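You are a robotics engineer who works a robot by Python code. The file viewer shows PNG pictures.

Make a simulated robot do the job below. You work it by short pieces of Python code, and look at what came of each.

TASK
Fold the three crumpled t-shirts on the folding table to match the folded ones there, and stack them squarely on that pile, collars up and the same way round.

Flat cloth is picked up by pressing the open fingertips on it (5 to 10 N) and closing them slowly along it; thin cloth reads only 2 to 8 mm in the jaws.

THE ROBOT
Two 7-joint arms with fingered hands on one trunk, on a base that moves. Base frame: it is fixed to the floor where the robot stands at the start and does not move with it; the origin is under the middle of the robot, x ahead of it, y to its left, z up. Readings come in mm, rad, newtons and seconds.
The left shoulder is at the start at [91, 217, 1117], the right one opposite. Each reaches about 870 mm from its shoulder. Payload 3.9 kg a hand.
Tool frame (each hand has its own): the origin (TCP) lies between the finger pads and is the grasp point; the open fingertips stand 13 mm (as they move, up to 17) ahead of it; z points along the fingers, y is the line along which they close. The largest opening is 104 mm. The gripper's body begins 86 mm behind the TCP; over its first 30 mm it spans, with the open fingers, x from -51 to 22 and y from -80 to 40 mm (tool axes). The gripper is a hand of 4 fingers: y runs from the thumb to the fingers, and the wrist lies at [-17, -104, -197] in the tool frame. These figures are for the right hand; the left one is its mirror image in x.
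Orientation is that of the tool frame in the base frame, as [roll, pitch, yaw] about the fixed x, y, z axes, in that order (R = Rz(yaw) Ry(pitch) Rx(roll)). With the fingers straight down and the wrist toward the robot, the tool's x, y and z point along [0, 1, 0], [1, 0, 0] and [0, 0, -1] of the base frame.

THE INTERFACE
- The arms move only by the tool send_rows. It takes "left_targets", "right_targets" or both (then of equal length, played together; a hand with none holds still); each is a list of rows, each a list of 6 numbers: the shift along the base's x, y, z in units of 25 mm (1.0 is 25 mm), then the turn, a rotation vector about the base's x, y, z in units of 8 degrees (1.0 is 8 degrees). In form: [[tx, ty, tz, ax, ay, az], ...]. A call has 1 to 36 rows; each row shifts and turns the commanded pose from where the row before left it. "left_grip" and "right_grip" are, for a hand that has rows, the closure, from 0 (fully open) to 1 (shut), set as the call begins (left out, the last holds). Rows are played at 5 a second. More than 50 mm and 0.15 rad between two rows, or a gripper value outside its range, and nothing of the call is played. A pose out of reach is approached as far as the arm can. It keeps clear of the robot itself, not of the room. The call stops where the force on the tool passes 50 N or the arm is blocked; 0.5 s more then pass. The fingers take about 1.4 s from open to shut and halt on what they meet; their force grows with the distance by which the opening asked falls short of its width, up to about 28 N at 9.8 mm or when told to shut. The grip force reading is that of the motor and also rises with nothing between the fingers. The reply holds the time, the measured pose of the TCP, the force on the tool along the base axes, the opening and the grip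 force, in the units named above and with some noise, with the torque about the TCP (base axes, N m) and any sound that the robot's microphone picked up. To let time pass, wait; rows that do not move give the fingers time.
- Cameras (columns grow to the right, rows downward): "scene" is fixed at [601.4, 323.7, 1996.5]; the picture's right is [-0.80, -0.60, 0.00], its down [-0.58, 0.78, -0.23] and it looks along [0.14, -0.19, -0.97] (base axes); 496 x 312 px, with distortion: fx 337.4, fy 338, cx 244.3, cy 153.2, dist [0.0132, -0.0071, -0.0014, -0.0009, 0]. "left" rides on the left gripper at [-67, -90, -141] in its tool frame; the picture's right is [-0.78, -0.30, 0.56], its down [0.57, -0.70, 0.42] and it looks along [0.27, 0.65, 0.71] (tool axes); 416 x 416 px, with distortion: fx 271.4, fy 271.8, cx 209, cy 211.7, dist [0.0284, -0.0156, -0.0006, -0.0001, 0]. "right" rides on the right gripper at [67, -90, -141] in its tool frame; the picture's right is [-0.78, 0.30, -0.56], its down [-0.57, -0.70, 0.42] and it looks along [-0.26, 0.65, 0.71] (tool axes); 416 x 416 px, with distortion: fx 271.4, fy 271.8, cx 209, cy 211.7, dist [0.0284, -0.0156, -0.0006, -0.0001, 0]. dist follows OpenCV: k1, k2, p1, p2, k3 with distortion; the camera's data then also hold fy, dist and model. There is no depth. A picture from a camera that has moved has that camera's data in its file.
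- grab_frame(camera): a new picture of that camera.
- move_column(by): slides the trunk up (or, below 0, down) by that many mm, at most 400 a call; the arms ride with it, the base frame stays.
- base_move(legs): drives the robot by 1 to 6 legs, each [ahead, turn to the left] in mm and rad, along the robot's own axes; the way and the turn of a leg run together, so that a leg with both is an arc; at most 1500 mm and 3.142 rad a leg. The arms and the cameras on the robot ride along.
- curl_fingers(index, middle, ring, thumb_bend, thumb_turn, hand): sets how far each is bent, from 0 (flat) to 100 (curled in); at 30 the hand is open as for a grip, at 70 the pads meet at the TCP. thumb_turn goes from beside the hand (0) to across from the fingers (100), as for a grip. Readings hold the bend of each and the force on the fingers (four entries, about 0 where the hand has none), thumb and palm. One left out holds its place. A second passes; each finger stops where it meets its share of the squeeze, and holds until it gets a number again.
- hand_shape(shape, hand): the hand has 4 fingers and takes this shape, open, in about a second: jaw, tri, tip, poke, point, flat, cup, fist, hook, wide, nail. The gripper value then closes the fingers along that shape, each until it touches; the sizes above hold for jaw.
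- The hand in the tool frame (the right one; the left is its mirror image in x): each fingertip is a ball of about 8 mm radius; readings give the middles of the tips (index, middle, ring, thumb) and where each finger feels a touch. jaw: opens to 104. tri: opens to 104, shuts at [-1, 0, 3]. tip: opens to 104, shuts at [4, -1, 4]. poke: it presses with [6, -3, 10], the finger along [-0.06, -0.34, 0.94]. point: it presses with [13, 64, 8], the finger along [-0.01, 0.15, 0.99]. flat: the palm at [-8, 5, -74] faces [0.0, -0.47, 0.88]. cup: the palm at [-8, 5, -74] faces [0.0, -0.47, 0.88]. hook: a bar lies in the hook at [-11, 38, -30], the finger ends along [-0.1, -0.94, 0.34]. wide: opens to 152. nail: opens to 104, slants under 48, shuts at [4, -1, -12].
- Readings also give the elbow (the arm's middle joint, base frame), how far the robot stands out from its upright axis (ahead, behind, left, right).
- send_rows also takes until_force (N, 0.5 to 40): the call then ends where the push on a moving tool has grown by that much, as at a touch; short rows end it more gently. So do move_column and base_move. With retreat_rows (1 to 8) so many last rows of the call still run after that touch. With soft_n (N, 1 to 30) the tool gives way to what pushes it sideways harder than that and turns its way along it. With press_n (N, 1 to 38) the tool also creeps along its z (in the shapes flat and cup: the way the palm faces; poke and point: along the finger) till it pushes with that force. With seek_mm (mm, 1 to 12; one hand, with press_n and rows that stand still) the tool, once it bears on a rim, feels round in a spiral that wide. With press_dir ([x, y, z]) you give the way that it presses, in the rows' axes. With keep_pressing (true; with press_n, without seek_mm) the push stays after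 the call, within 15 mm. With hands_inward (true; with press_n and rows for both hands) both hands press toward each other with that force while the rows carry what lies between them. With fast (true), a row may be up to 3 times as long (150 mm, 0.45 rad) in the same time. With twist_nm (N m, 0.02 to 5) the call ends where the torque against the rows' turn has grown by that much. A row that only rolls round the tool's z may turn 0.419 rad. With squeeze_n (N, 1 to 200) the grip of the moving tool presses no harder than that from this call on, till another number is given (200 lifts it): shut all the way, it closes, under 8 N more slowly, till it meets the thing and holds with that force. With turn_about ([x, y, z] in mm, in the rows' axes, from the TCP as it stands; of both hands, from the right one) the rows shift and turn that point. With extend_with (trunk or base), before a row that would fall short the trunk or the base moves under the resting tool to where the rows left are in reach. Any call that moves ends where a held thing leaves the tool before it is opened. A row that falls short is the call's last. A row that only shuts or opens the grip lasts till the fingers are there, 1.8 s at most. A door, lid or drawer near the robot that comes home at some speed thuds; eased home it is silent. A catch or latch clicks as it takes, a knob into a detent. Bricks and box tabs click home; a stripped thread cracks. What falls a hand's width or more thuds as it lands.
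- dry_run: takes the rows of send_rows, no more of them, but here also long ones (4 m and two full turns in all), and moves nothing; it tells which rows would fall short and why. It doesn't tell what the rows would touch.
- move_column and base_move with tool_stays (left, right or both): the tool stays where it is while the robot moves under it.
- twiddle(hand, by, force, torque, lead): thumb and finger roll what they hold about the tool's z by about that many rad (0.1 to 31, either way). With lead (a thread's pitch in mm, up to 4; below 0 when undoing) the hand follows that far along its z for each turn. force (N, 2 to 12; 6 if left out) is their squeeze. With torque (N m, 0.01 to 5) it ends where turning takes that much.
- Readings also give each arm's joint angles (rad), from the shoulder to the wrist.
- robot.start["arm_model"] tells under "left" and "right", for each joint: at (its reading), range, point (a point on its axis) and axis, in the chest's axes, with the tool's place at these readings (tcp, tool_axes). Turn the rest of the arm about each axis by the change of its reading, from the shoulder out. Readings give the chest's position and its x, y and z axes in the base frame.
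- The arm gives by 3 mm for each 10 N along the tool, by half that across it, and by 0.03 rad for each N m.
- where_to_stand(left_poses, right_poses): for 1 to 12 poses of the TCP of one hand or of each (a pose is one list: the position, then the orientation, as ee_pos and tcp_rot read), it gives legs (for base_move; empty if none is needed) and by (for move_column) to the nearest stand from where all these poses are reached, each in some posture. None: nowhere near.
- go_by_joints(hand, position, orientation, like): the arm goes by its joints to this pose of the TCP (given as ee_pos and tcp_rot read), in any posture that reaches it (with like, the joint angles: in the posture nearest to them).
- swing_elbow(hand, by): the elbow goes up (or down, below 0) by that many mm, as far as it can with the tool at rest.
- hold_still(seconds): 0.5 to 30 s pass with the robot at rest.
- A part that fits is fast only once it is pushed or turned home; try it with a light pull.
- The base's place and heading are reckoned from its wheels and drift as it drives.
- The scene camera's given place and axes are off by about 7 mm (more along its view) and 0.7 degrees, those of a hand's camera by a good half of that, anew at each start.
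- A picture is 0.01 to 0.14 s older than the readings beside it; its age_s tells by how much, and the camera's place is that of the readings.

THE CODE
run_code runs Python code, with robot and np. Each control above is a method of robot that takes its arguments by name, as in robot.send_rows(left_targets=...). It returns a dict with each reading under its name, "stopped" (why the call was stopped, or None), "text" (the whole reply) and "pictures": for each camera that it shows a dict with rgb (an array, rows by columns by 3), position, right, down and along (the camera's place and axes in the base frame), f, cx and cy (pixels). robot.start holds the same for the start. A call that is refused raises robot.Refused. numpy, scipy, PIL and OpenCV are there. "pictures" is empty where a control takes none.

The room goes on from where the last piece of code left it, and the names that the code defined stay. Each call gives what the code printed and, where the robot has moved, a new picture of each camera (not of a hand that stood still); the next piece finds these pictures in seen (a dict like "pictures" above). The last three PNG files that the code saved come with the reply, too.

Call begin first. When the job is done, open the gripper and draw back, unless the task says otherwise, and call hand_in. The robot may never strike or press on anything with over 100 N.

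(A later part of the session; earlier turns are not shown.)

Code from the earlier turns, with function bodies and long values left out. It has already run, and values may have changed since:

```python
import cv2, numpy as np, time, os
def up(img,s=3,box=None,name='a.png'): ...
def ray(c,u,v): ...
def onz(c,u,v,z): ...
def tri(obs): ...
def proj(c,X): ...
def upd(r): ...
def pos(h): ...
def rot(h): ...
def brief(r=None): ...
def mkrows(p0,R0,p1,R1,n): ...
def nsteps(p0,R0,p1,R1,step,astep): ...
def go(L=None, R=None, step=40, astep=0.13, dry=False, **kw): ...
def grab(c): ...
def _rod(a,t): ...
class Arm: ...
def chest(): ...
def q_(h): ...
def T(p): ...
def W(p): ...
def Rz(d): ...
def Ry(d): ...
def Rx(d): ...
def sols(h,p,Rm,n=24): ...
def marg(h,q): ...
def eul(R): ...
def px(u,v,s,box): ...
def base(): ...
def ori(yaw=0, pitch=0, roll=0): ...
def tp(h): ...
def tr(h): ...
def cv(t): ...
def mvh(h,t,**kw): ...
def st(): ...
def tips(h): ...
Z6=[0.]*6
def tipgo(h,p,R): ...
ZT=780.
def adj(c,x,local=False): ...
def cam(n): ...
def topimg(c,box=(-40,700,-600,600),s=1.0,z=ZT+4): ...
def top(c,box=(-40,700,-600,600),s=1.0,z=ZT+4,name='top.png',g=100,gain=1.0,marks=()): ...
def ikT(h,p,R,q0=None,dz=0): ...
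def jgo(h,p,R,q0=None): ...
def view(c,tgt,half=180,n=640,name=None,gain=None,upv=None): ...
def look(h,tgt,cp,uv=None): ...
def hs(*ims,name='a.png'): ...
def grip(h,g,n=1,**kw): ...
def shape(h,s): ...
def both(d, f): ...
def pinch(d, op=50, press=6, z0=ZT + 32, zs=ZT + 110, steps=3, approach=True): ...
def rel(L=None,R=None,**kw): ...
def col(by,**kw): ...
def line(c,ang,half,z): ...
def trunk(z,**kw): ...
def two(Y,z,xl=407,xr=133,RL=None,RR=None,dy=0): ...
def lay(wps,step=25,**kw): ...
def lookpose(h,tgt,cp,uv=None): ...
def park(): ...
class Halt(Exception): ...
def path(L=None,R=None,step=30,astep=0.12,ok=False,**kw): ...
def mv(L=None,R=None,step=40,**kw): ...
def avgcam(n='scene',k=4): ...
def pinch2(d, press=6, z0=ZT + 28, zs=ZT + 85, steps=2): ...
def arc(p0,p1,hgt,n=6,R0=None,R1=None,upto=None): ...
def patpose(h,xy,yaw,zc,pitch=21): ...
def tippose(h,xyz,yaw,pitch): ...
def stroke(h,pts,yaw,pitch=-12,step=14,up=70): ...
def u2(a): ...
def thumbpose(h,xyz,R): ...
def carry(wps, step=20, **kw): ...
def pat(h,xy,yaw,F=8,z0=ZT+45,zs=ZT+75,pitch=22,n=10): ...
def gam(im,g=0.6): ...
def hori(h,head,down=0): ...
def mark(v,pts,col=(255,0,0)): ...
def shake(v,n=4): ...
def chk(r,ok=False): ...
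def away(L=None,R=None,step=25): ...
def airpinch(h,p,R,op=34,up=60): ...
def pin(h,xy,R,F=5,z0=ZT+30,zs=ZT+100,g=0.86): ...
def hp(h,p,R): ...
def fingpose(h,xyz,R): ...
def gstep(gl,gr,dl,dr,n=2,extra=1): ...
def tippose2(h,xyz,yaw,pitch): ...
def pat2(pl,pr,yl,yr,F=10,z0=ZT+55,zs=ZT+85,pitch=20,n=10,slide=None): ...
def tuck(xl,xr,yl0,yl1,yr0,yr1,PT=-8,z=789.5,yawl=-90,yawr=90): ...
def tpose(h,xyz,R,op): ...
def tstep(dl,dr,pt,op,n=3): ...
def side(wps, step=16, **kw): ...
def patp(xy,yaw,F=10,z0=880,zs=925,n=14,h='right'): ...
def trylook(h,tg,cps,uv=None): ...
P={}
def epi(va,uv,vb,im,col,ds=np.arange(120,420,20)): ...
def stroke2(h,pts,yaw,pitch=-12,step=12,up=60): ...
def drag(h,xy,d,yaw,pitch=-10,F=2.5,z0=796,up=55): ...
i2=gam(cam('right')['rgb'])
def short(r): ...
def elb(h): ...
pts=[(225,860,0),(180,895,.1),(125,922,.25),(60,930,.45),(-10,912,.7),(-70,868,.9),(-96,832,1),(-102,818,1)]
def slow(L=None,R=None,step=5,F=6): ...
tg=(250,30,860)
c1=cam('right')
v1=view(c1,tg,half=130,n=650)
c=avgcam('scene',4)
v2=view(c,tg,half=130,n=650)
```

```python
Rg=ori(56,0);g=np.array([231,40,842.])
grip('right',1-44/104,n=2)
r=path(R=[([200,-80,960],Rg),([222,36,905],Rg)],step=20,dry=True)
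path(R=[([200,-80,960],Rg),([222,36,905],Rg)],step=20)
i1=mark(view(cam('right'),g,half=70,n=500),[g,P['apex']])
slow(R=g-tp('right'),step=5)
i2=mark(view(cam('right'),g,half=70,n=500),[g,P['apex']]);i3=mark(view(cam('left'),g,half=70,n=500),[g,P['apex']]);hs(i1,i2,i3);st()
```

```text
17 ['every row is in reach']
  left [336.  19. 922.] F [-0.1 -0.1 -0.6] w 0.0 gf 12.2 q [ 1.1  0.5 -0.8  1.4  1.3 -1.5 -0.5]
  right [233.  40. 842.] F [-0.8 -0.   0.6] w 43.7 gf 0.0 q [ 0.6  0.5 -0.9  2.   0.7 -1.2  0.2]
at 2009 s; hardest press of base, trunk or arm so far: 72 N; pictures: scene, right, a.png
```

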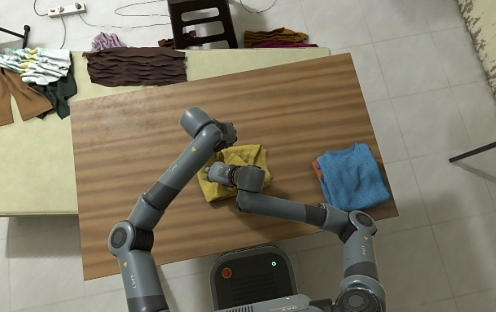

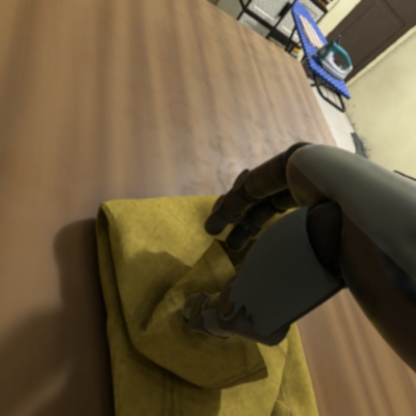

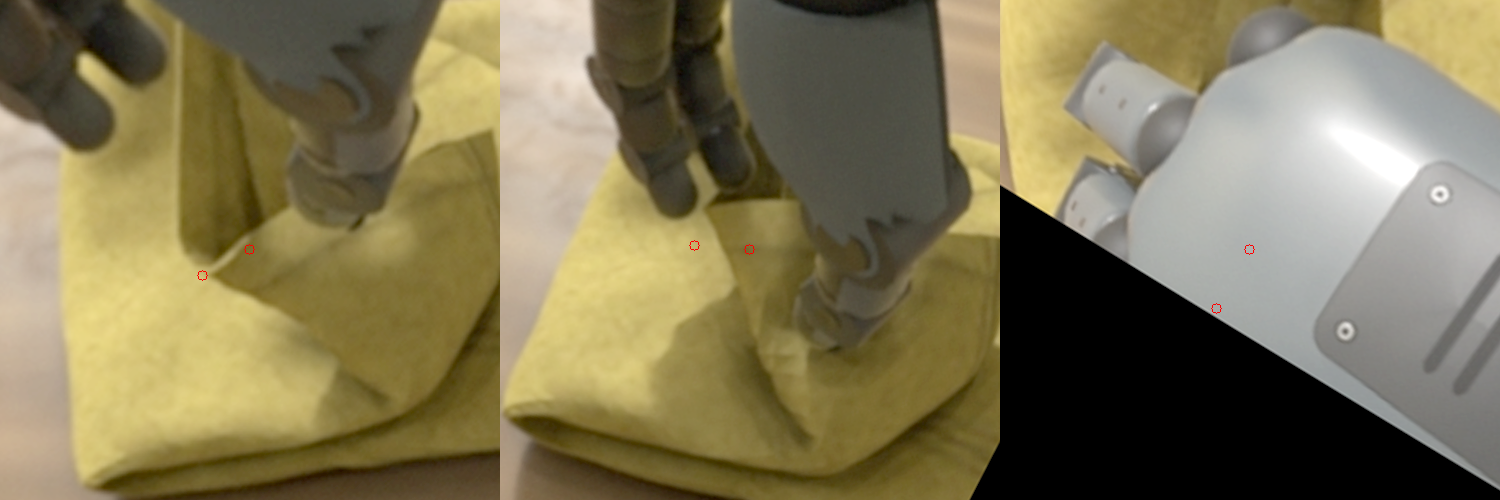

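```python
slow(R=[2,4,-6],step=3)
r=upd(robot.send_rows(right_targets=[Z6]*7,right_grip=1.0,squeeze_n=10));short(r);print(r['right_width'],r['right_finger_force'],r['right_ft_force'])
i2=gam(view(cam('right'),tp('right'),half=70,n=500)['rgb'])
slow(R=[-22,-40,25],step=5)
i3=gam(view(cam('right'),tp('right')+[10,10,-20],half=110,n=500)['rgb']);hs(i2,i3,gam(cam('left')['rgb']));st()
```

```text
0.0 0.1 [0.3, 0.1, 0.0]
  left [335.  19. 922.] F [ 1.4  0.1 -0.4] w 0.0 gf 11.6 q [ 1.1  0.5 -0.8  1.4  1.3 -1.5 -0.5]
  right [212.   4. 860.] F [-0.6 -0.2  0.7] w 0.0 gf 10.0 q [ 0.5  0.6 -0.8  2.1  0.7 -1.2  0.2]
at 2015 s; hardest press of base, trunk or arm so far: 72 N; pictures: scene, right, a.png
```

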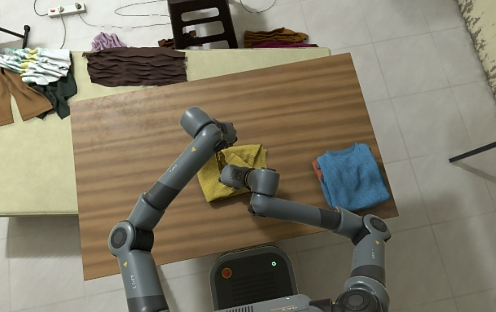

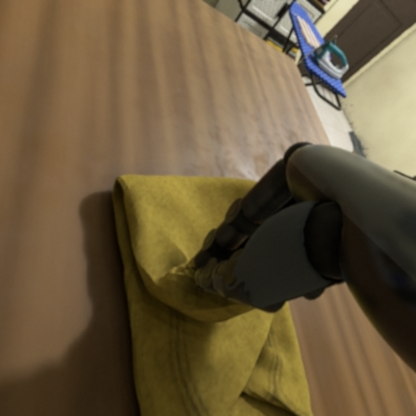

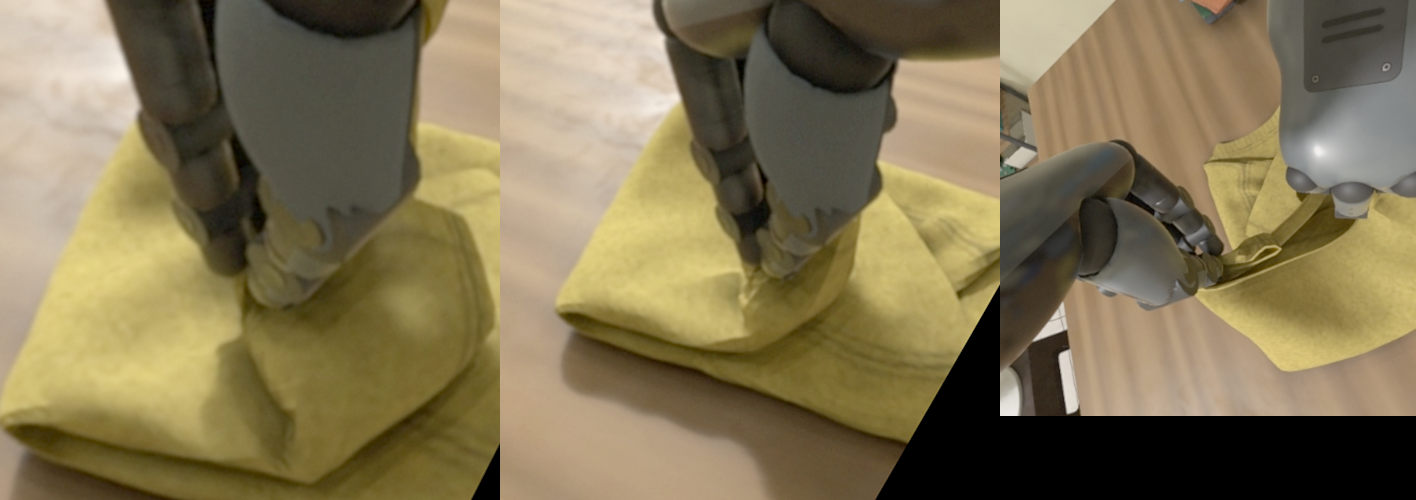

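```python
Lw=[([336,-25,897],ori(-85,-18)),([337,-72,862],ori(-85,-22)),([338,-98,828],ori(-85,-24)),([338,-103,817],ori(-85,-24))]
Rw=[([200,-35,876],ori(65,3)),([195,-78,852],ori(72,6)),([193,-105,824],ori(75,8)),([193,-111,814],ori(75,8))]
path(L=Lw,R=Rw,step=20,dry=True)
path(L=Lw,R=Rw,step=6);st()
c=avgcam('scene',3);top(c,box=(100,430,-200,200),s=2.2,g=50,name='top2.png',gain=1.1,z=ZT+12)
hs(gam(cam('left')['rgb']),gam(cam('right')['rgb']))
```

```text
10 ['every row is in reach']
  left [ 338. -105.  816.] F [-0.   0.5  0.4] w 0.0 gf 12.4 q [ 1.2  0.  -1.   0.8  1.2 -1.3 -0.6]
  right [ 193. -112.  814.] F [ 0.2 -0.1 -0.7] w 0.0 gf 10.2 q [ 0.3  1.  -0.6  2.1  1.3 -1.  -0.6]
at 2022 s; hardest press of base, trunk or arm so far: 72 N; pictures: scene, right, left, top2.png, a.png
```

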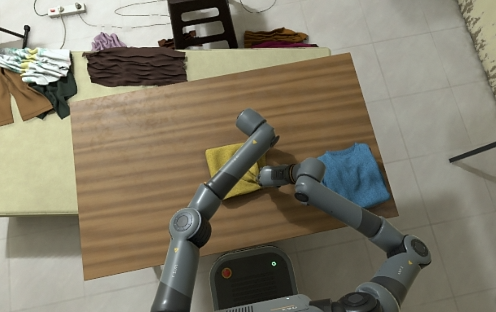

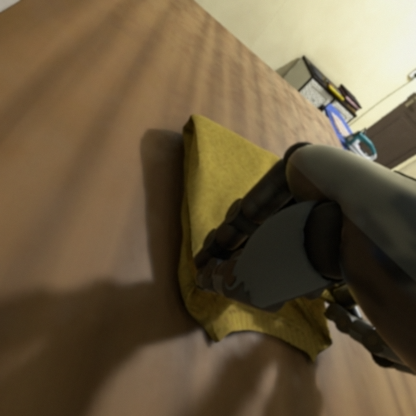

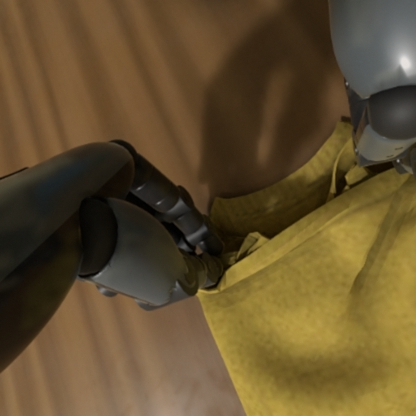

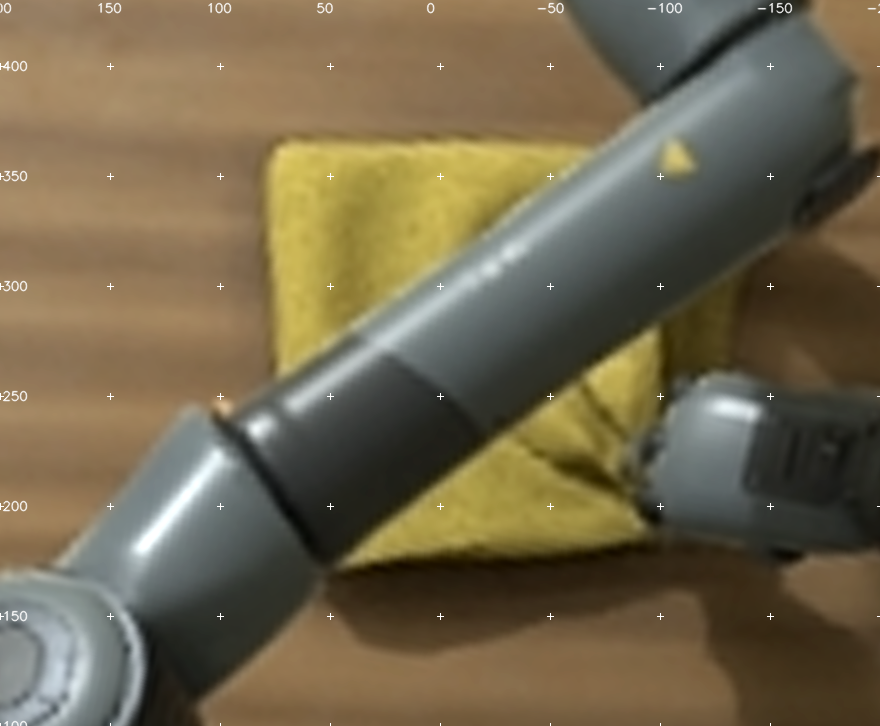

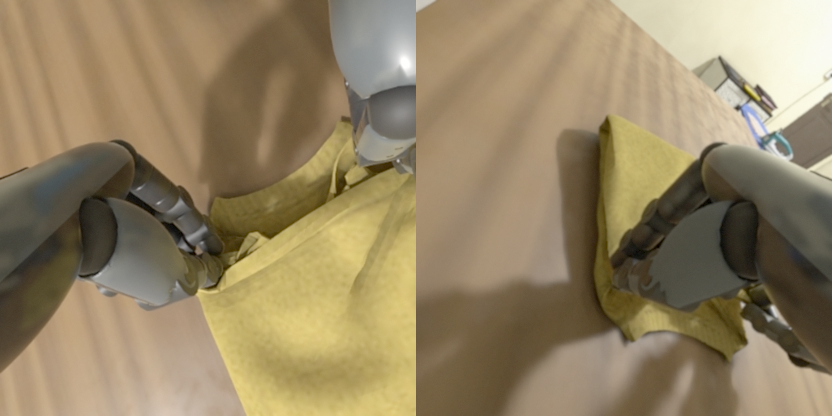

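```python
slow(L=[0,-4,-3],R=[-2,0,-2])
grip('both',.72,n=3)
slow(L=[0,-24,2],R=[-2,-24,2],step=5)
slow(L=[-5,0,45],R=[0,0,45],step=5)
hs(gam(cam('left')['rgb']),gam(cam('right')['rgb']));st()
```

```text
left [ 334. -133.  860.] F [ 0.8 -0.1  0.6] w 30.0 gf 0.0 q [ 1.4  0.  -1.2  0.8  1.4 -1.3 -0.5]
  right [ 189. -137.  860.] F [-0.5  0.2 -0.4] w 26.9 gf 0.0 q [ 0.3  1.1 -0.5  2.2  1.5 -1.  -0.5]
at 2029 s; hardest press of base, trunk or arm so far: 72 N; pictures: scene, right, left, a.png
```

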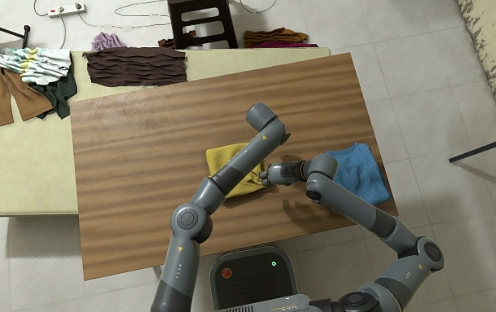

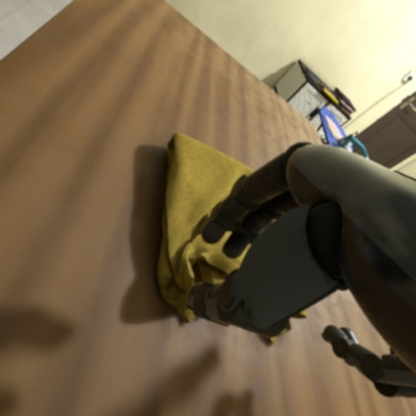

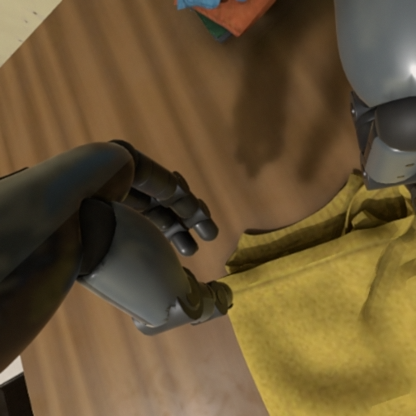

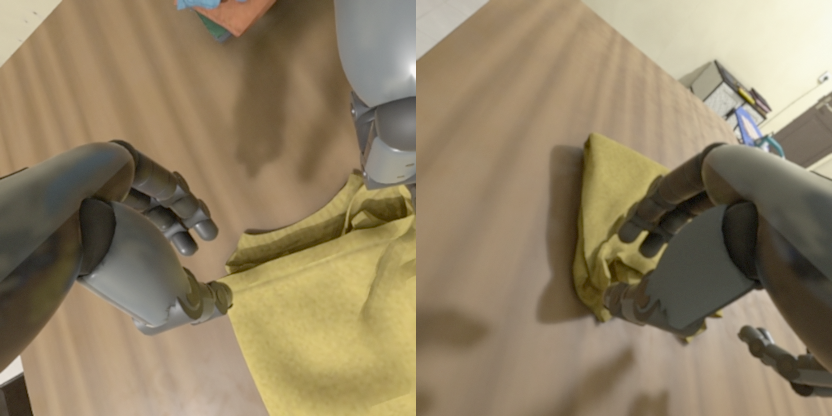

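```python
slow(L=[-10,0,30],R=[0,0,30],step=6);i1=gam(cam('left')['rgb']);i2=gam(cam('right')['rgb'])
mv(L=([300,100,960],ori(-75,0)),R=([200,-200,980],ori(60,5)))
mv(L=([280,330,950],ori(-60,10)),R=([200,-290,1000],ori(55,10)))
c=avgcam('scene',5);i3=top(c,box=(120,420,-190,130),s=2.2,g=50,name=None,gain=1.1,z=ZT+15)
i4=gam(view(cam('right'),(265,-60,795),half=130,n=660)['rgb']);hs(i3,i4);st()
```

```text
left [282. 326. 949.] F [ 0.2  0.3 -0.6] w 30.0 gf 0.1 q [ 0.4  1.6 -0.4  1.8  2.2 -0.9 -0.9]
  right [ 203. -292.  997.] F [-0.1  0.4  0.2] w 27.1 gf 0.1 q [-0.1  1.3  0.2  2.2  1.8 -1.1 -0.4]
at 2034 s; hardest press of base, trunk or arm so far: 72 N; pictures: scene, right, left, a.png
```

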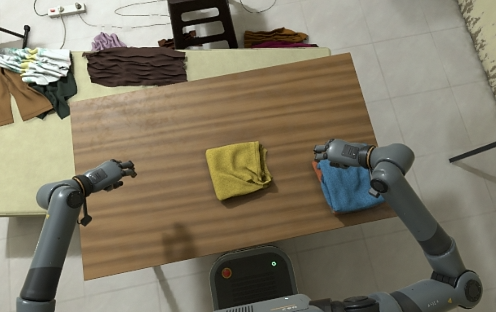

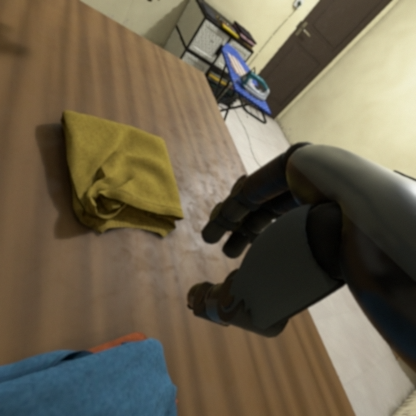

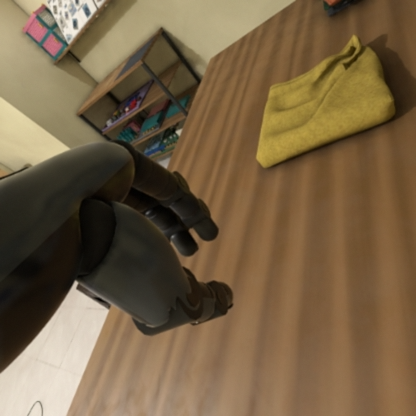

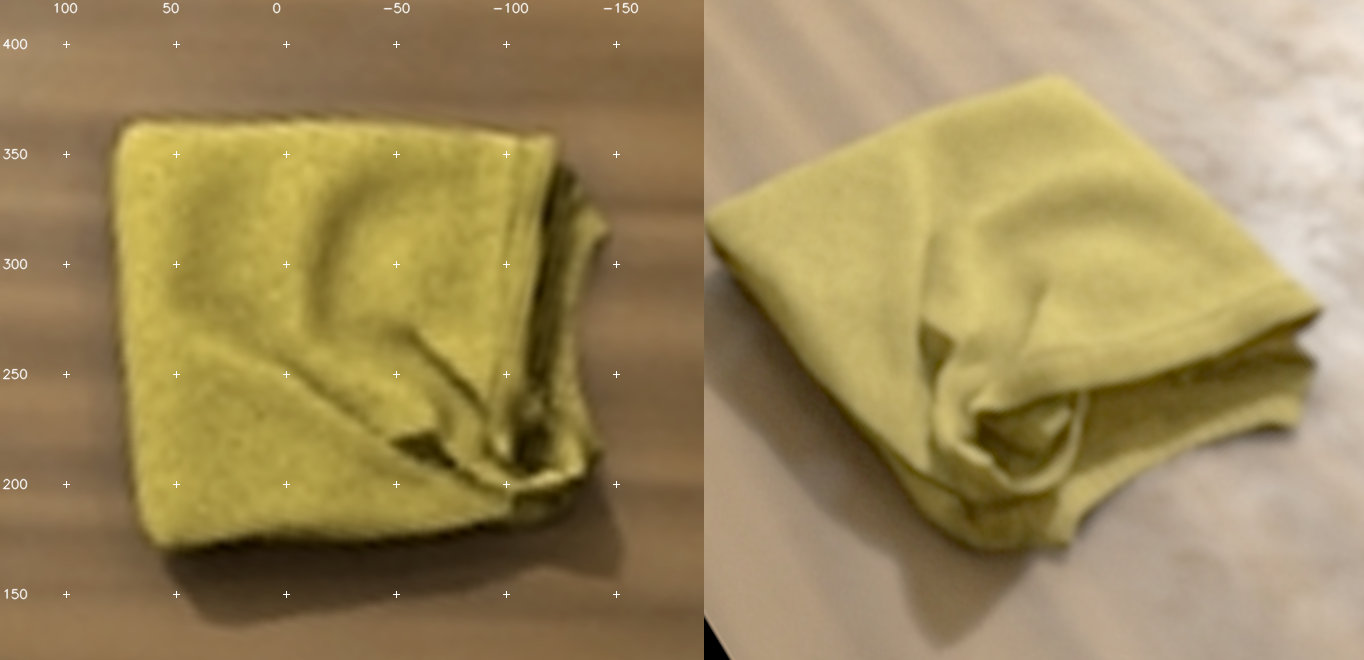

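```python
shape('right','flat');trunk(1230,tool_stays='both')
mv(L=([262,60,880],ori(-80,0)),left_grip=.86);print(elb('left').round())
pin('left',(262,45),ori(-80,0),F=8,z0=ZT+34,zs=ZT+80)
stroke2('right',[(235,-10,800),(205,-80,800),(178,-150,797)],55,pitch=-25,step=10)
stroke2('right',[(262,-20,800),(250,-90,799),(238,-160,795)],65,pitch=-25,step=10)
away(R=[-30,-60,80])
c=avgcam('scene',4);i3=top(c,box=(120,420,-190,130),s=2.2,g=50,name=None,gain=1.1,z=ZT+15);hs(i3,gam(cam('left')['rgb']));st()
```

```text
[ 273.  413. -106.]
pin [265.  46. 799.]
end [-0.5, -0.2, 0.5]
end [0.1, -0.5, 0.7]
  left [265.  43. 799.] F [-0.1 -1.6  7.8] w 9.9 gf 0.7 q [ 0.7  0.8 -1.1  1.7  1.4 -0.8 -0.6]
  right [ 154. -309.  964.] F [-0.7  0.3 -0.8] w 0.0 gf 0.0 q [ 0.4  1.5 -0.5  2.3  1.5 -1.3 -0.3]
at 2061 s; hardest press of base, trunk or arm so far: 72 N; pictures: scene, right, left, a.png
```

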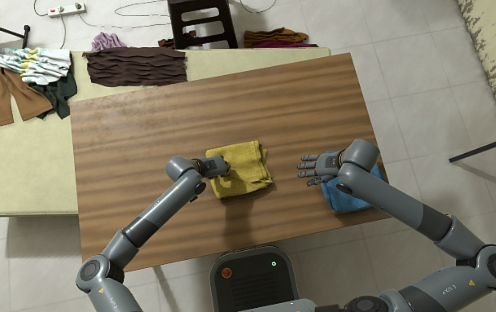

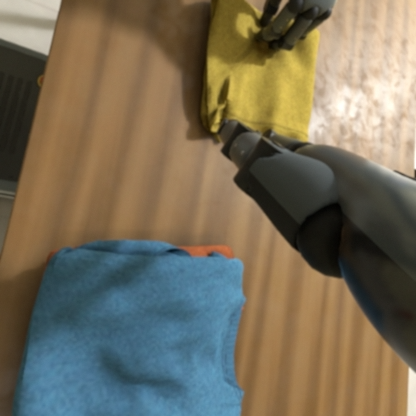

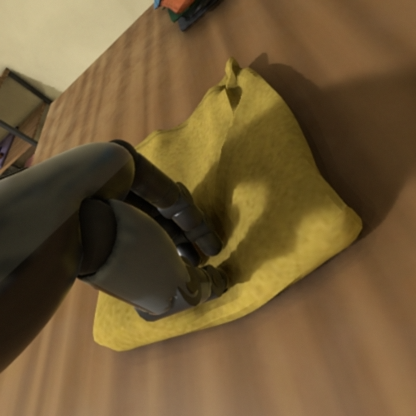

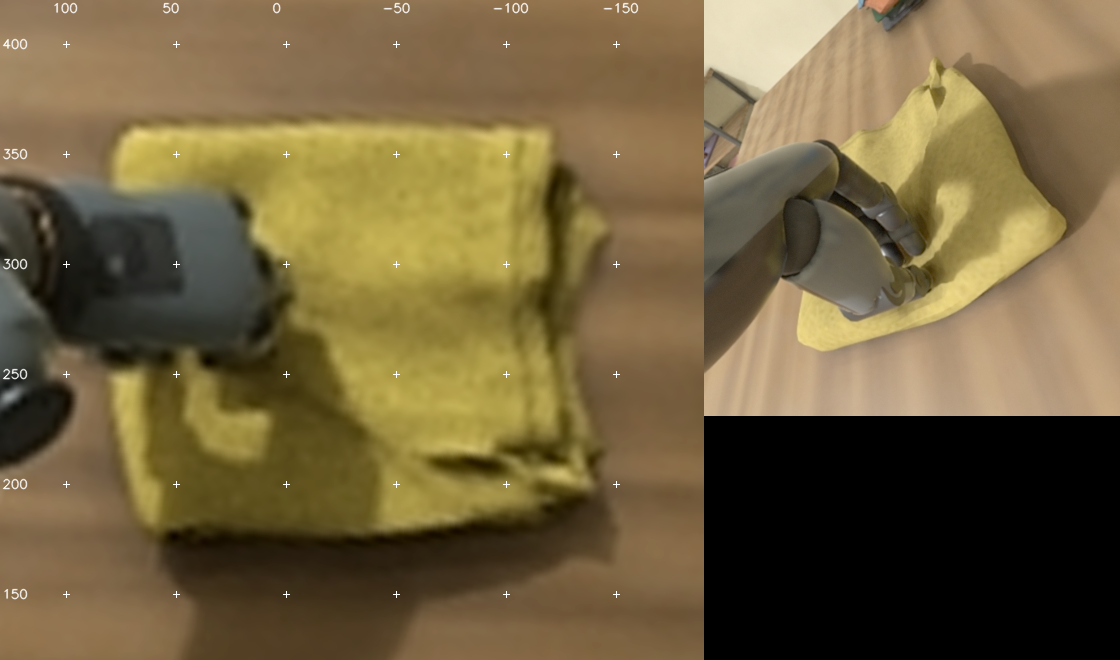

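```python
stroke2('right',[(262,-92,799),(210,-95,797),(150,-100,795)],70,pitch=-25,step=10)
away(R=[40,-60,80])
away(L=[0,0,60],step=12)
mv(L=([280,280,950],ori(-60,10)))
c=avgcam('scene',5);i3=top(c,box=(120,420,-190,130),s=2.2,g=50,name=None,gain=1.1,z=ZT+15)
shape('right','tri');grip('right',.6,n=2)
c1=trylook('right',(265,-90,795),[(200,-330,1000),(180,-330,1030)])
i4=gam(view(c1,(265,-60,795),half=130,n=660)['rgb']);hs(i3,i4);st()
```

```text
end [0.3, -0.5, -0.6]
cam at (200, -330, 1000)
  left [277. 279. 950.] F [ 0.1 -0.7  0.5] w 14.7 gf 0.0 q [ 0.4  1.4 -0.5  1.9  2.  -0.8 -0.8]
  right [ 250. -285.  900.] F [-0.3  0.9 -0.1] w 42.2 gf 0.1 q [ 0.4  1.1 -0.4  1.7  1.7 -1.2 -0.1]
at 2078 s; hardest press of base, trunk or arm so far: 72 N; pictures: scene, right, left, a.png
```

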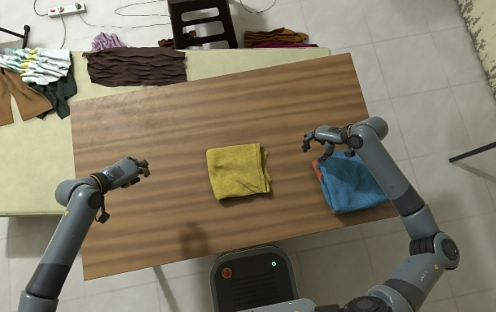

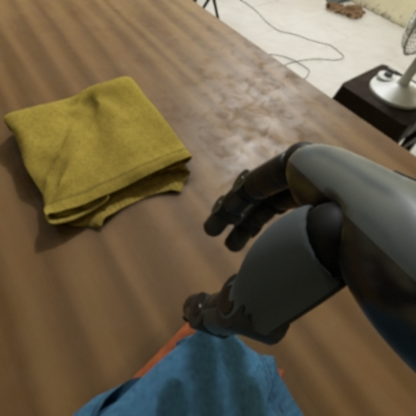

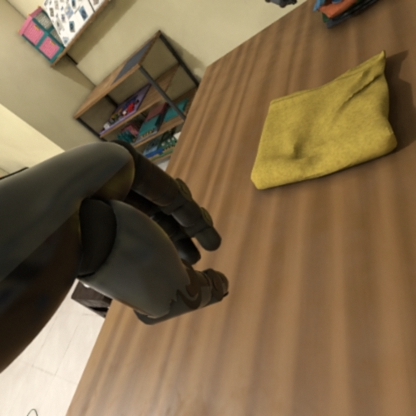

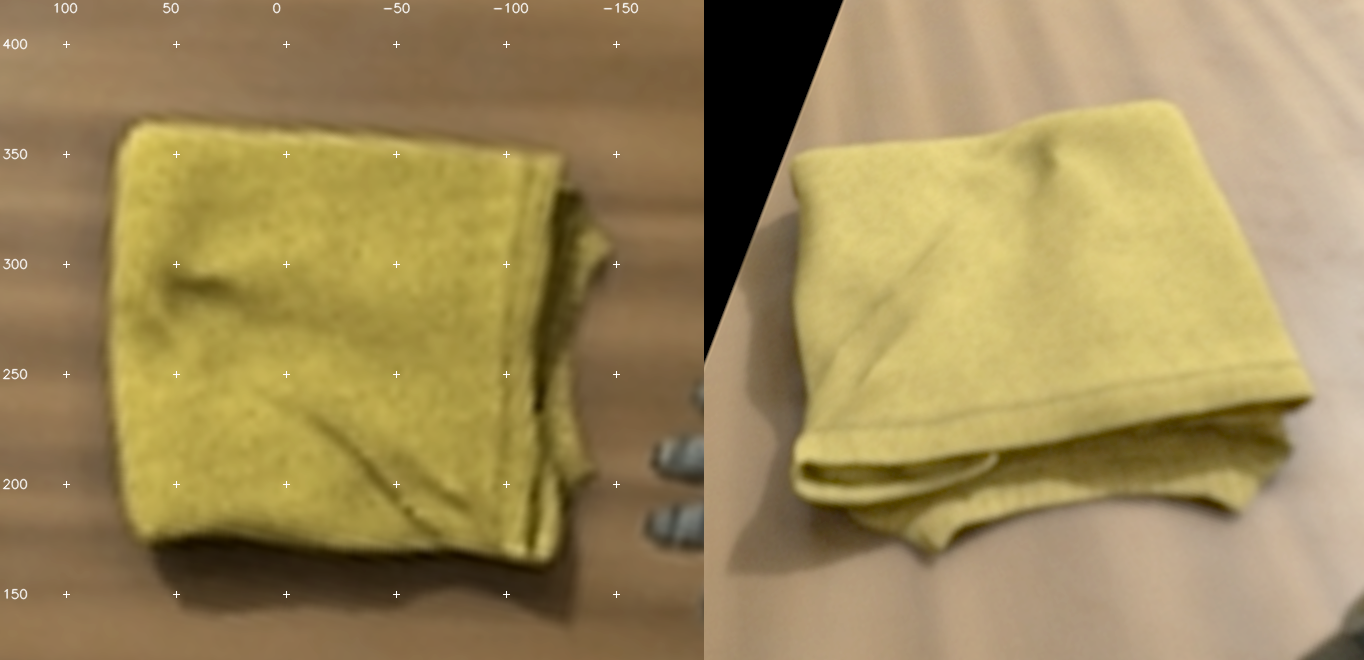

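```python
away(R=[0,30,70],step=15)
grip('both',1-56/104,n=3)
C0=np.array([267,-26.]);A0=-3
def rotposes(c,a,z):
    return (np.r_[c+Rz(a+A0).apply([0,56,0])[:2],z],ori(-3+a,0)),(np.r_[c+Rz(a+A0).apply([0,-56,0])[:2],z],ori(84+a,0))
l,r_=rotposes(C0,0,880);mv(L=l,R=r_,step=30)
l,r_=rotposes(C0,0,818);mv(L=l,R=r_,step=15)
for h in ('left','right'):
    r=slow(**{h[0].upper():[0,0,-24]},step=2,F=3);print(h,tips(h)[[0,1,3],2].round(),r[h+'_ft_force'])
r=upd(robot.hold_still(seconds=.6));print(r['left_ft_force'],r['right_ft_force']);st();print(elb('left').round(),elb('right').round())
```

```text
! stopped in row 10 (left hand): the force on the tool changed by as much as was asked; the commanded pose now lies on the row's line, as far along as the tool got
left [798. 798. 799.] [0.3, -0.7, 3.6]
  ! stopped in row 12 (right hand): the force on the tool changed by as much as was asked; the commanded pose now lies on the row's line, as far along as the tool got
right [797. 798. 799.] [-0.6, -0.9, 3.7]
[0.6, 0.3, 2.1] [-0.2, -1.1, 2.5]
  left [271.  28. 803.] F [0.2 0.6 2.1] w 55.3 gf 0.0 q [ 0.5  0.6 -1.1  1.8  0.1 -1.2  1.3]
  right [263. -81. 802.] F [ 0.6 -1.   2.5] w 55.7 gf 0.0 q [ 0.6  0.7 -0.8  1.6  1.3 -1.1 -0.8]
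[ 236.  342. -214.] [ 253. -368. -184.]
at 2091 s; hardest press of base, trunk or arm so far: 72 N; pictures: scene, right, left
```

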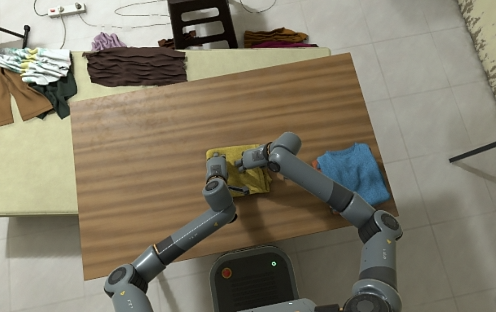

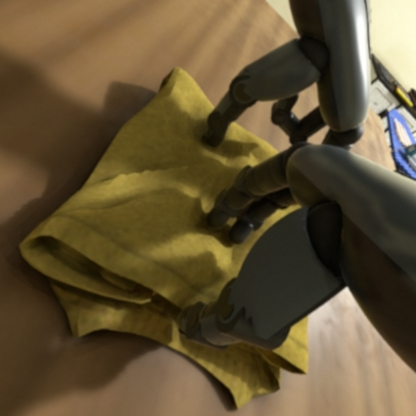

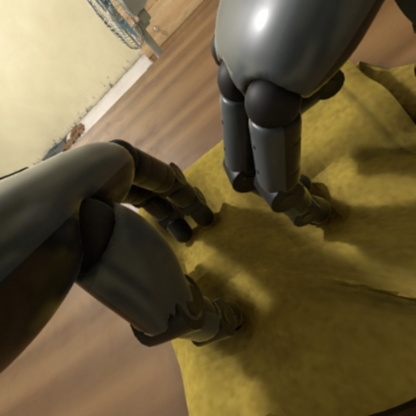

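```python
C1=np.array([322,5.])
def rotpath(f0,f1,n=6):
    w=[rotposes(C0+(C1-C0)*f,-88*f,801.5) for f in np.linspace(f0,f1,n+1)[1:]]
    return [a[0] for a in w],[a[1] for a in w]
Lw,Rw=rotpath(0,1,8);path(L=Lw,R=Rw,step=30,astep=.14,dry=True)
Lw,Rw=rotpath(0,.5);path(L=Lw,R=Rw,step=8,astep=.07);st()
hs(gam(cam('left')['rgb']),gam(cam('right')['rgb']))
```

```text
16 ['every row is in reach']
  left [335.  29. 802.] F [-0.6  0.4  1.8] w 37.7 gf 0.7 q [ 0.8  0.7 -1.2  1.5  0.9 -0.7  0.3]
  right [255. -48. 802.] F [0.5 0.7 1.9] w 56.4 gf 0.0 q [ 0.3  0.5 -0.8  1.8  0.5 -1.   0.2]
at 2094 s; hardest press of base, trunk or arm so far: 72 N; pictures: scene, right, left, a.png
```

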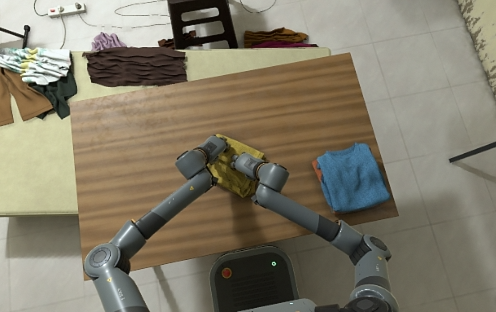

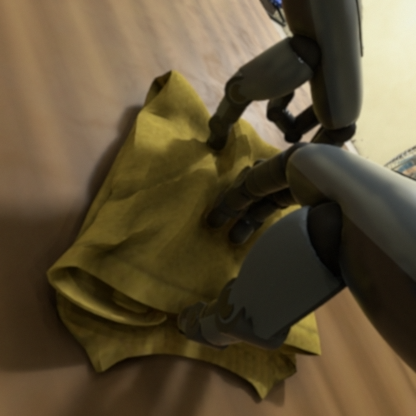

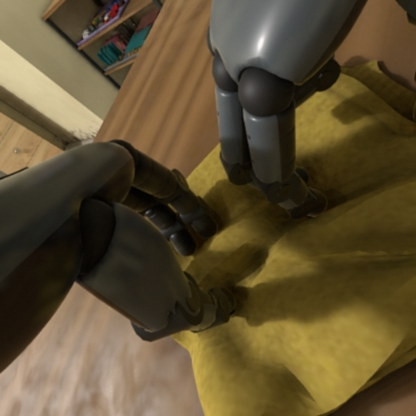

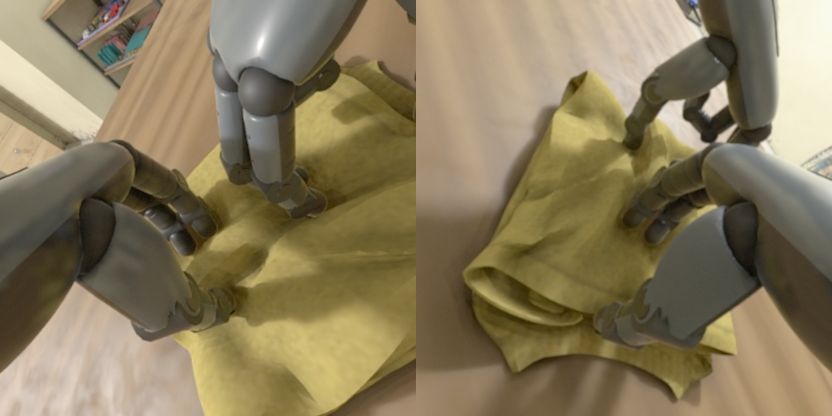

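```python
Lw,Rw=rotpath(.5,1.06);path(L=Lw,R=Rw,step=8,astep=.07)
l,r_=rotposes(C1+[-25,0],-86,801.5);mv(L=l,R=r_,step=6,astep=.05);st()
slow(L=[0,0,50],R=[0,0,50],step=6)
mv(L=([300,300,950],ori(-60,10)),R=([200,-230,1000],ori(30,10)))
c=avgcam('scene',5);i3=top(c,box=(150,450,-150,160),s=2.2,g=50,name=None,gain=1.1,z=ZT+15)
i4=gam(view(cam('right'),(290,0,795),half=150,n=660)['rgb']);hs(i3,i4);st()
```

```text
left [352.   8. 803.] F [0.6 0.  0.5] w 36.2 gf 0.5 q [ 0.9  0.4 -0.9  1.   1.5 -1.1 -1. ]
  right [241.   4. 801.] F [1.5 1.3 3. ] w 56.9 gf 0.1 q [ 0.4  0.3 -1.   1.7 -0.1 -1.4  1.2]
  left [299. 298. 950.] F [ 0.1 -0.4  0.1] w 54.1 gf 0.0 q [ 0.4  1.3 -0.4  1.8  1.9 -1.  -0.8]
  right [ 201. -228.  999.] F [-0.3  0.5 -0.2] w 56.9 gf 0.1 q [-0.1  1.1 -0.1  2.5  0.9 -1.   0.3]
at 2105 s; hardest press of base, trunk or arm so far: 72 N; pictures: scene, right, left, a.png
```

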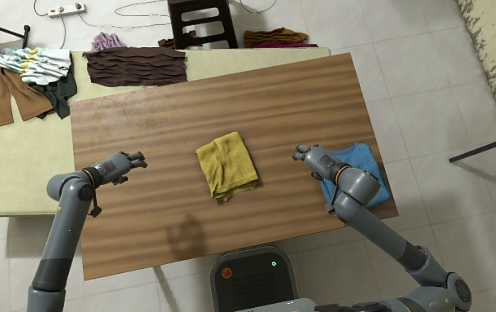

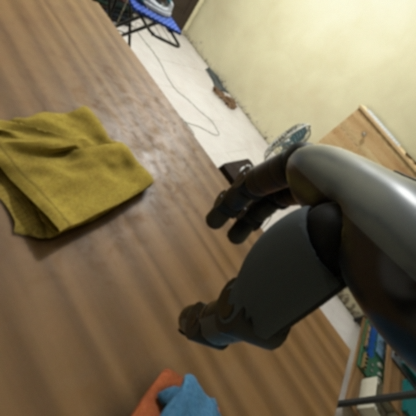

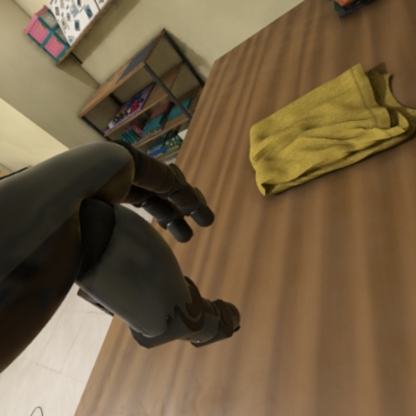

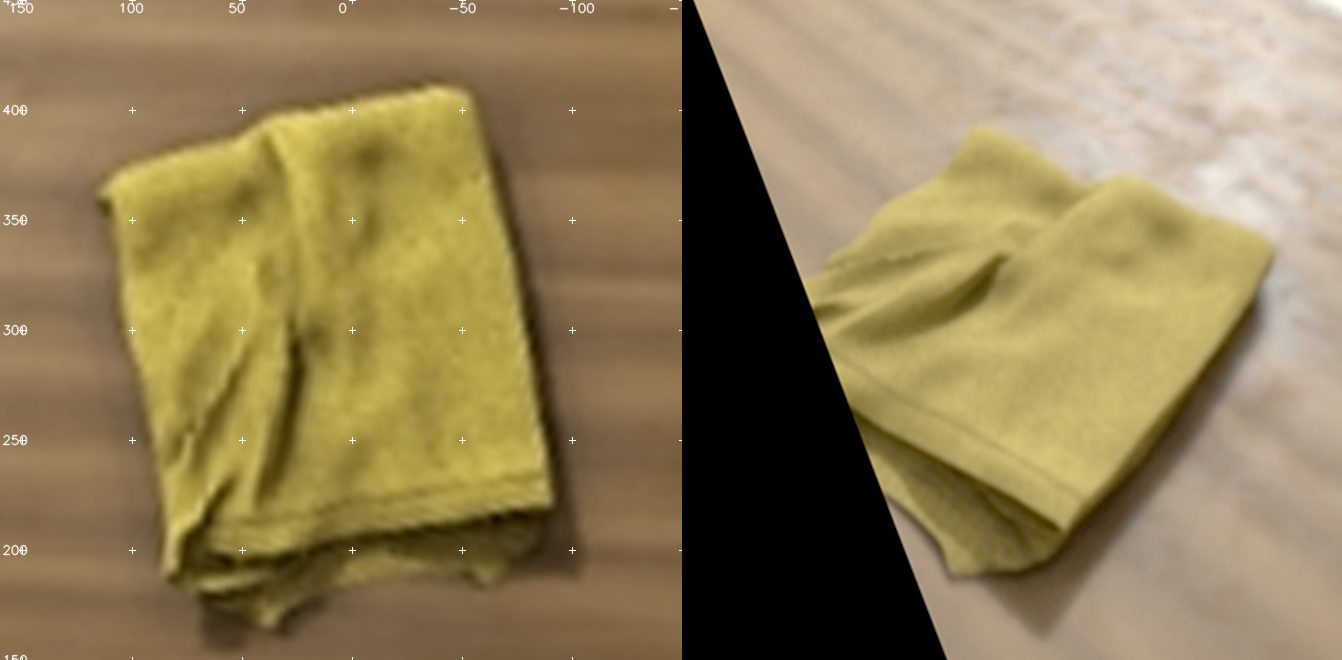

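```python
shape('left','flat')
mv(R=([305,-45,880],ori(70,0)),right_grip=.86);print(elb('right').round())
pin('right',(305,-42),ori(75,0),F=8,z0=ZT+34,zs=ZT+80)
stroke2('left',[(355,35,798),(345,80,796),(335,140,794)],-75,pitch=-25,step=10)
stroke2('left',[(285,30,799),(275,75,797),(262,135,794)],-75,pitch=-25,step=10)
stroke2('left',[(225,25,798),(215,65,796),(203,120,794)],-75,pitch=-25,step=10)
away(R=[0,0,60],step=12)
mv(L=([260,330,950],ori(-60,10)),R=([200,-230,1000],ori(30,10)))
c=avgcam('scene',5);i3=top(c,box=(130,450,-150,170),s=2.2,g=50,name=None,gain=1.1,z=ZT+15);hs(i3);st()
```

```text
[ 279. -352. -168.]
pin [304. -42. 802.]
end [0.2, -0.1, 0.1]
end [-1.0, 0.3, 0.1]
end [-0.2, 0.1, -0.1]
  left [257. 332. 948.] F [-0.4 -0.2  0.3] w 0.0 gf 0.0 q [ 0.3  1.6 -0.5  1.8  2.2 -0.8 -1. ]
  right [ 201. -231. 1000.] F [0.3 0.8 0.2] w 12.2 gf 0.1 q [-0.1  1.1 -0.1  2.5  0.9 -1.   0.3]
at 2136 s; hardest press of base, trunk or arm so far: 72 N; pictures: scene, right, left, a.png
```

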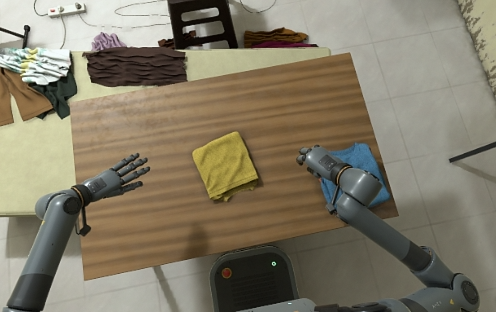

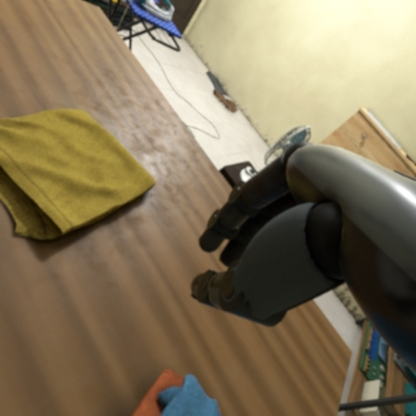

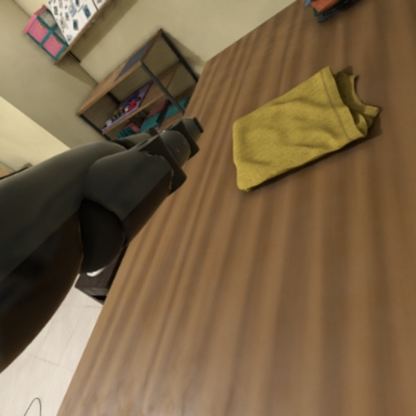

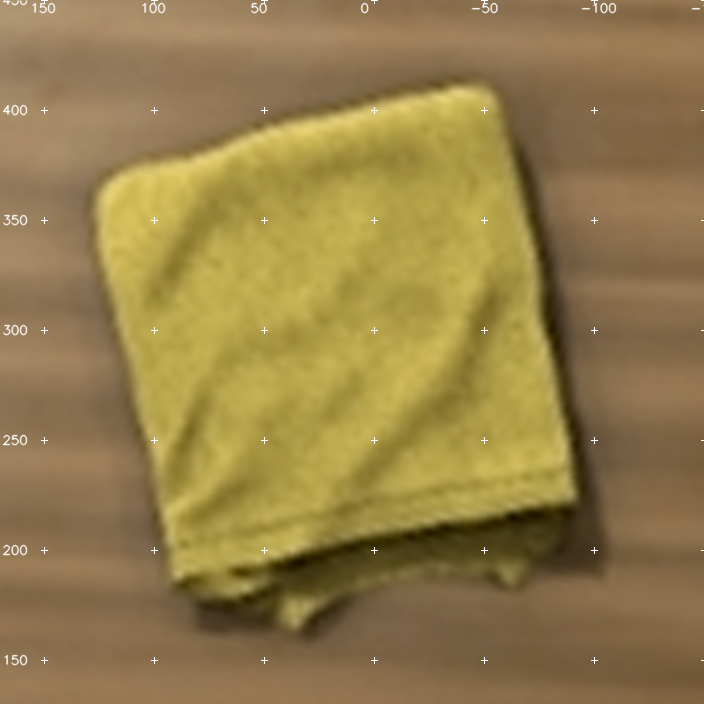

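```python
shape('left','tri');trunk(1260,tool_stays='both')
r=upd(robot.send_rows(left_targets=[Z6]*3,right_targets=[Z6]*3,left_grip=1-50/104,right_grip=1-50/104,squeeze_n=14))
c0=np.array([175,-12.]);U=u2(12);V=u2(102)
def uv(a,b,z): return np.r_[c0+a*U+b*V,z]
RLe=ori(12-24,38);RRe=ori(12+14,38)
mv(L=thumbpose('left',uv(-35,70,860),RLe),R=thumbpose('right',uv(-35,-68,860),RRe),step=30)
st();print(elb('left').round(),elb('right').round())
mv(L=thumbpose('left',uv(-35,70,797),RLe),R=thumbpose('right',uv(-35,-68,797),RRe),step=12)
st();print(elb('left').round(),elb('right').round())
hs(gam(view(cam('left'),uv(15,50,795),half=80,n=650)['rgb']),gam(view(cam('right'),uv(15,-50,795),half=80,n=650)['rgb']))
```

```text
left [151.  42. 885.] F [0.1 0.3 0.5] w 49.5 gf 0.0 q [ 1.   0.9 -1.8  2.3  2.6  1.6 -1.2]
  right [176. -75. 883.] F [-0.  -0.4 -0.8] w 47.3 gf 0.1 q [-0.5  0.3 -0.6  2.1 -0.2 -0.2  0.2]
[300. 391. -92.] [ -52. -288. -260.]
  left [151.  46. 820.] F [-0.7 -0.1  0.1] w 49.5 gf 0.1 q [ 0.9  0.8 -1.9  2.1  2.5  1.5 -1.1]
  right [179. -73. 821.] F [0.8 0.  1.1] w 47.3 gf 0.0 q [-0.5  0.2 -0.6  1.9 -0.2 -0.1  0.1]
[ 292.  373. -124.] [ -45. -273. -265.]
at 2148 s; hardest press of base, trunk or arm so far: 72 N; pictures: scene, right, left, a.png
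```

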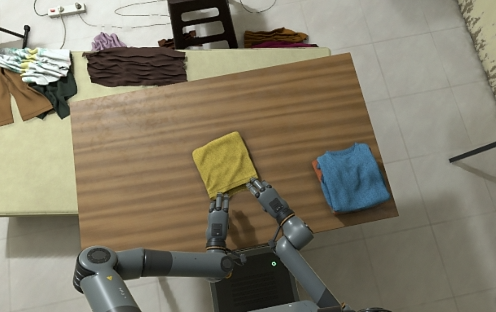

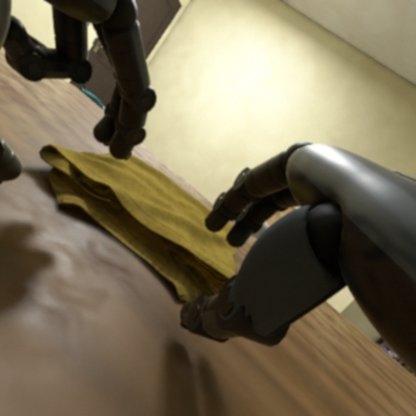

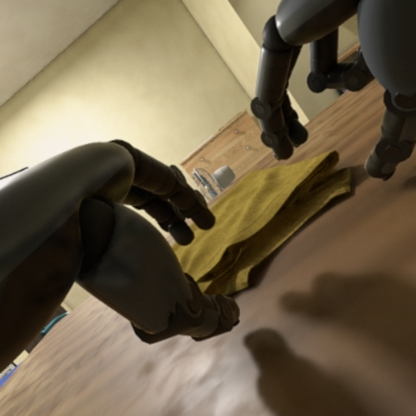

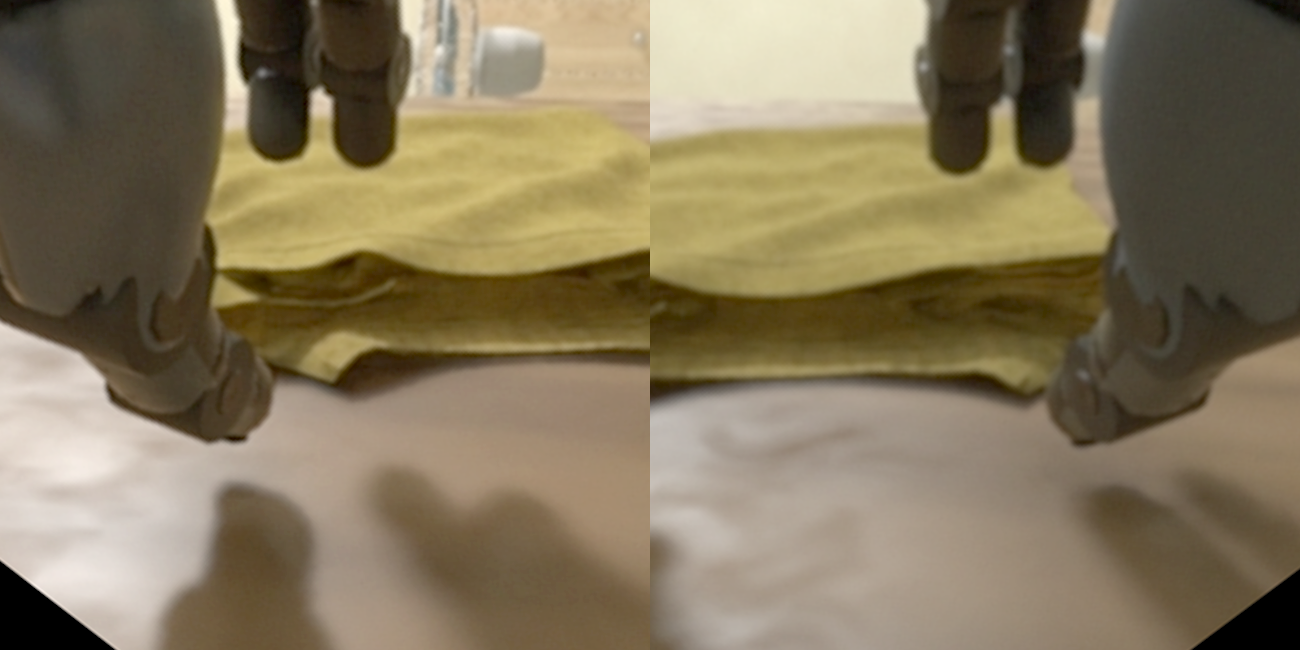

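```python
away(L=[20,10,110],R=[20,-10,110],step=15)
jgo('left',(250,230,950),ori(-55,20));jgo('right',(250,-170,950),ori(65,20))
trunk(1200,tool_stays='both')
RLg=ori(12-68,30);RRg=ori(12+62,30)
grip('both',1-56/104,n=3)
tL=uv(50,128,792);tR=uv(50,-116,792)
mv(L=thumbpose('left',tL+[0,0,50],RLg),R=thumbpose('right',tR+[0,0,50],RRg),step=25)
mv(L=thumbpose('left',tL+[0,0,5],RLg),R=thumbpose('right',tR+[0,0,5],RRg),step=12)
for h in ('left','right'):
    r=slow(**{h[0].upper():[0,0,-12]},step=2,F=2.5);print(h,tips(h)[[0,1,3]].round().tolist(),r[h+'_ft_force'])
st();print(elb('left').round(),elb('right').round())
hs(gam(view(cam('left'),uv(58,85,795),half=80,n=650)['rgb']),gam(view(cam('right'),uv(58,-80,795),half=80,n=650)['rgb']))
```

```text
! stopped in row 5 (left hand): the force on the tool changed by as much as was asked; the commanded pose now lies on the row's line, as far along as the tool got
left [[223.0, 64.0, 826.0], [241.0, 77.0, 827.0], [197.0, 122.0, 792.0]] [-0.9, 0.4, 0.6]
  ! stopped in row 6 (right hand): the force on the tool changed by as much as was asked; the commanded pose now lies on the row's line, as far along as the tool got
right [[255.0, -55.0, 825.0], [276.0, -59.0, 826.0], [249.0, -118.0, 791.0]] [-0.6, 0.2, 1.0]
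  left [213.  97. 812.] F [-1.4 -0.1  1.2] w 56.1 gf 0.1 q [-0.   0.9 -0.5  2.1  1.3 -0.4 -0.7]
  right [256. -88. 811.] F [-0.6 -0.3  1. ] w 55.6 gf 0.0 q [ 0.3  0.7 -0.5  1.7  1.8 -0.9 -1.2]
[  87.  441. -196.] [ 176. -395. -213.]
at 2164 s; hardest press of base, trunk or arm so far: 72 N; pictures: scene, right, left, a.png
```

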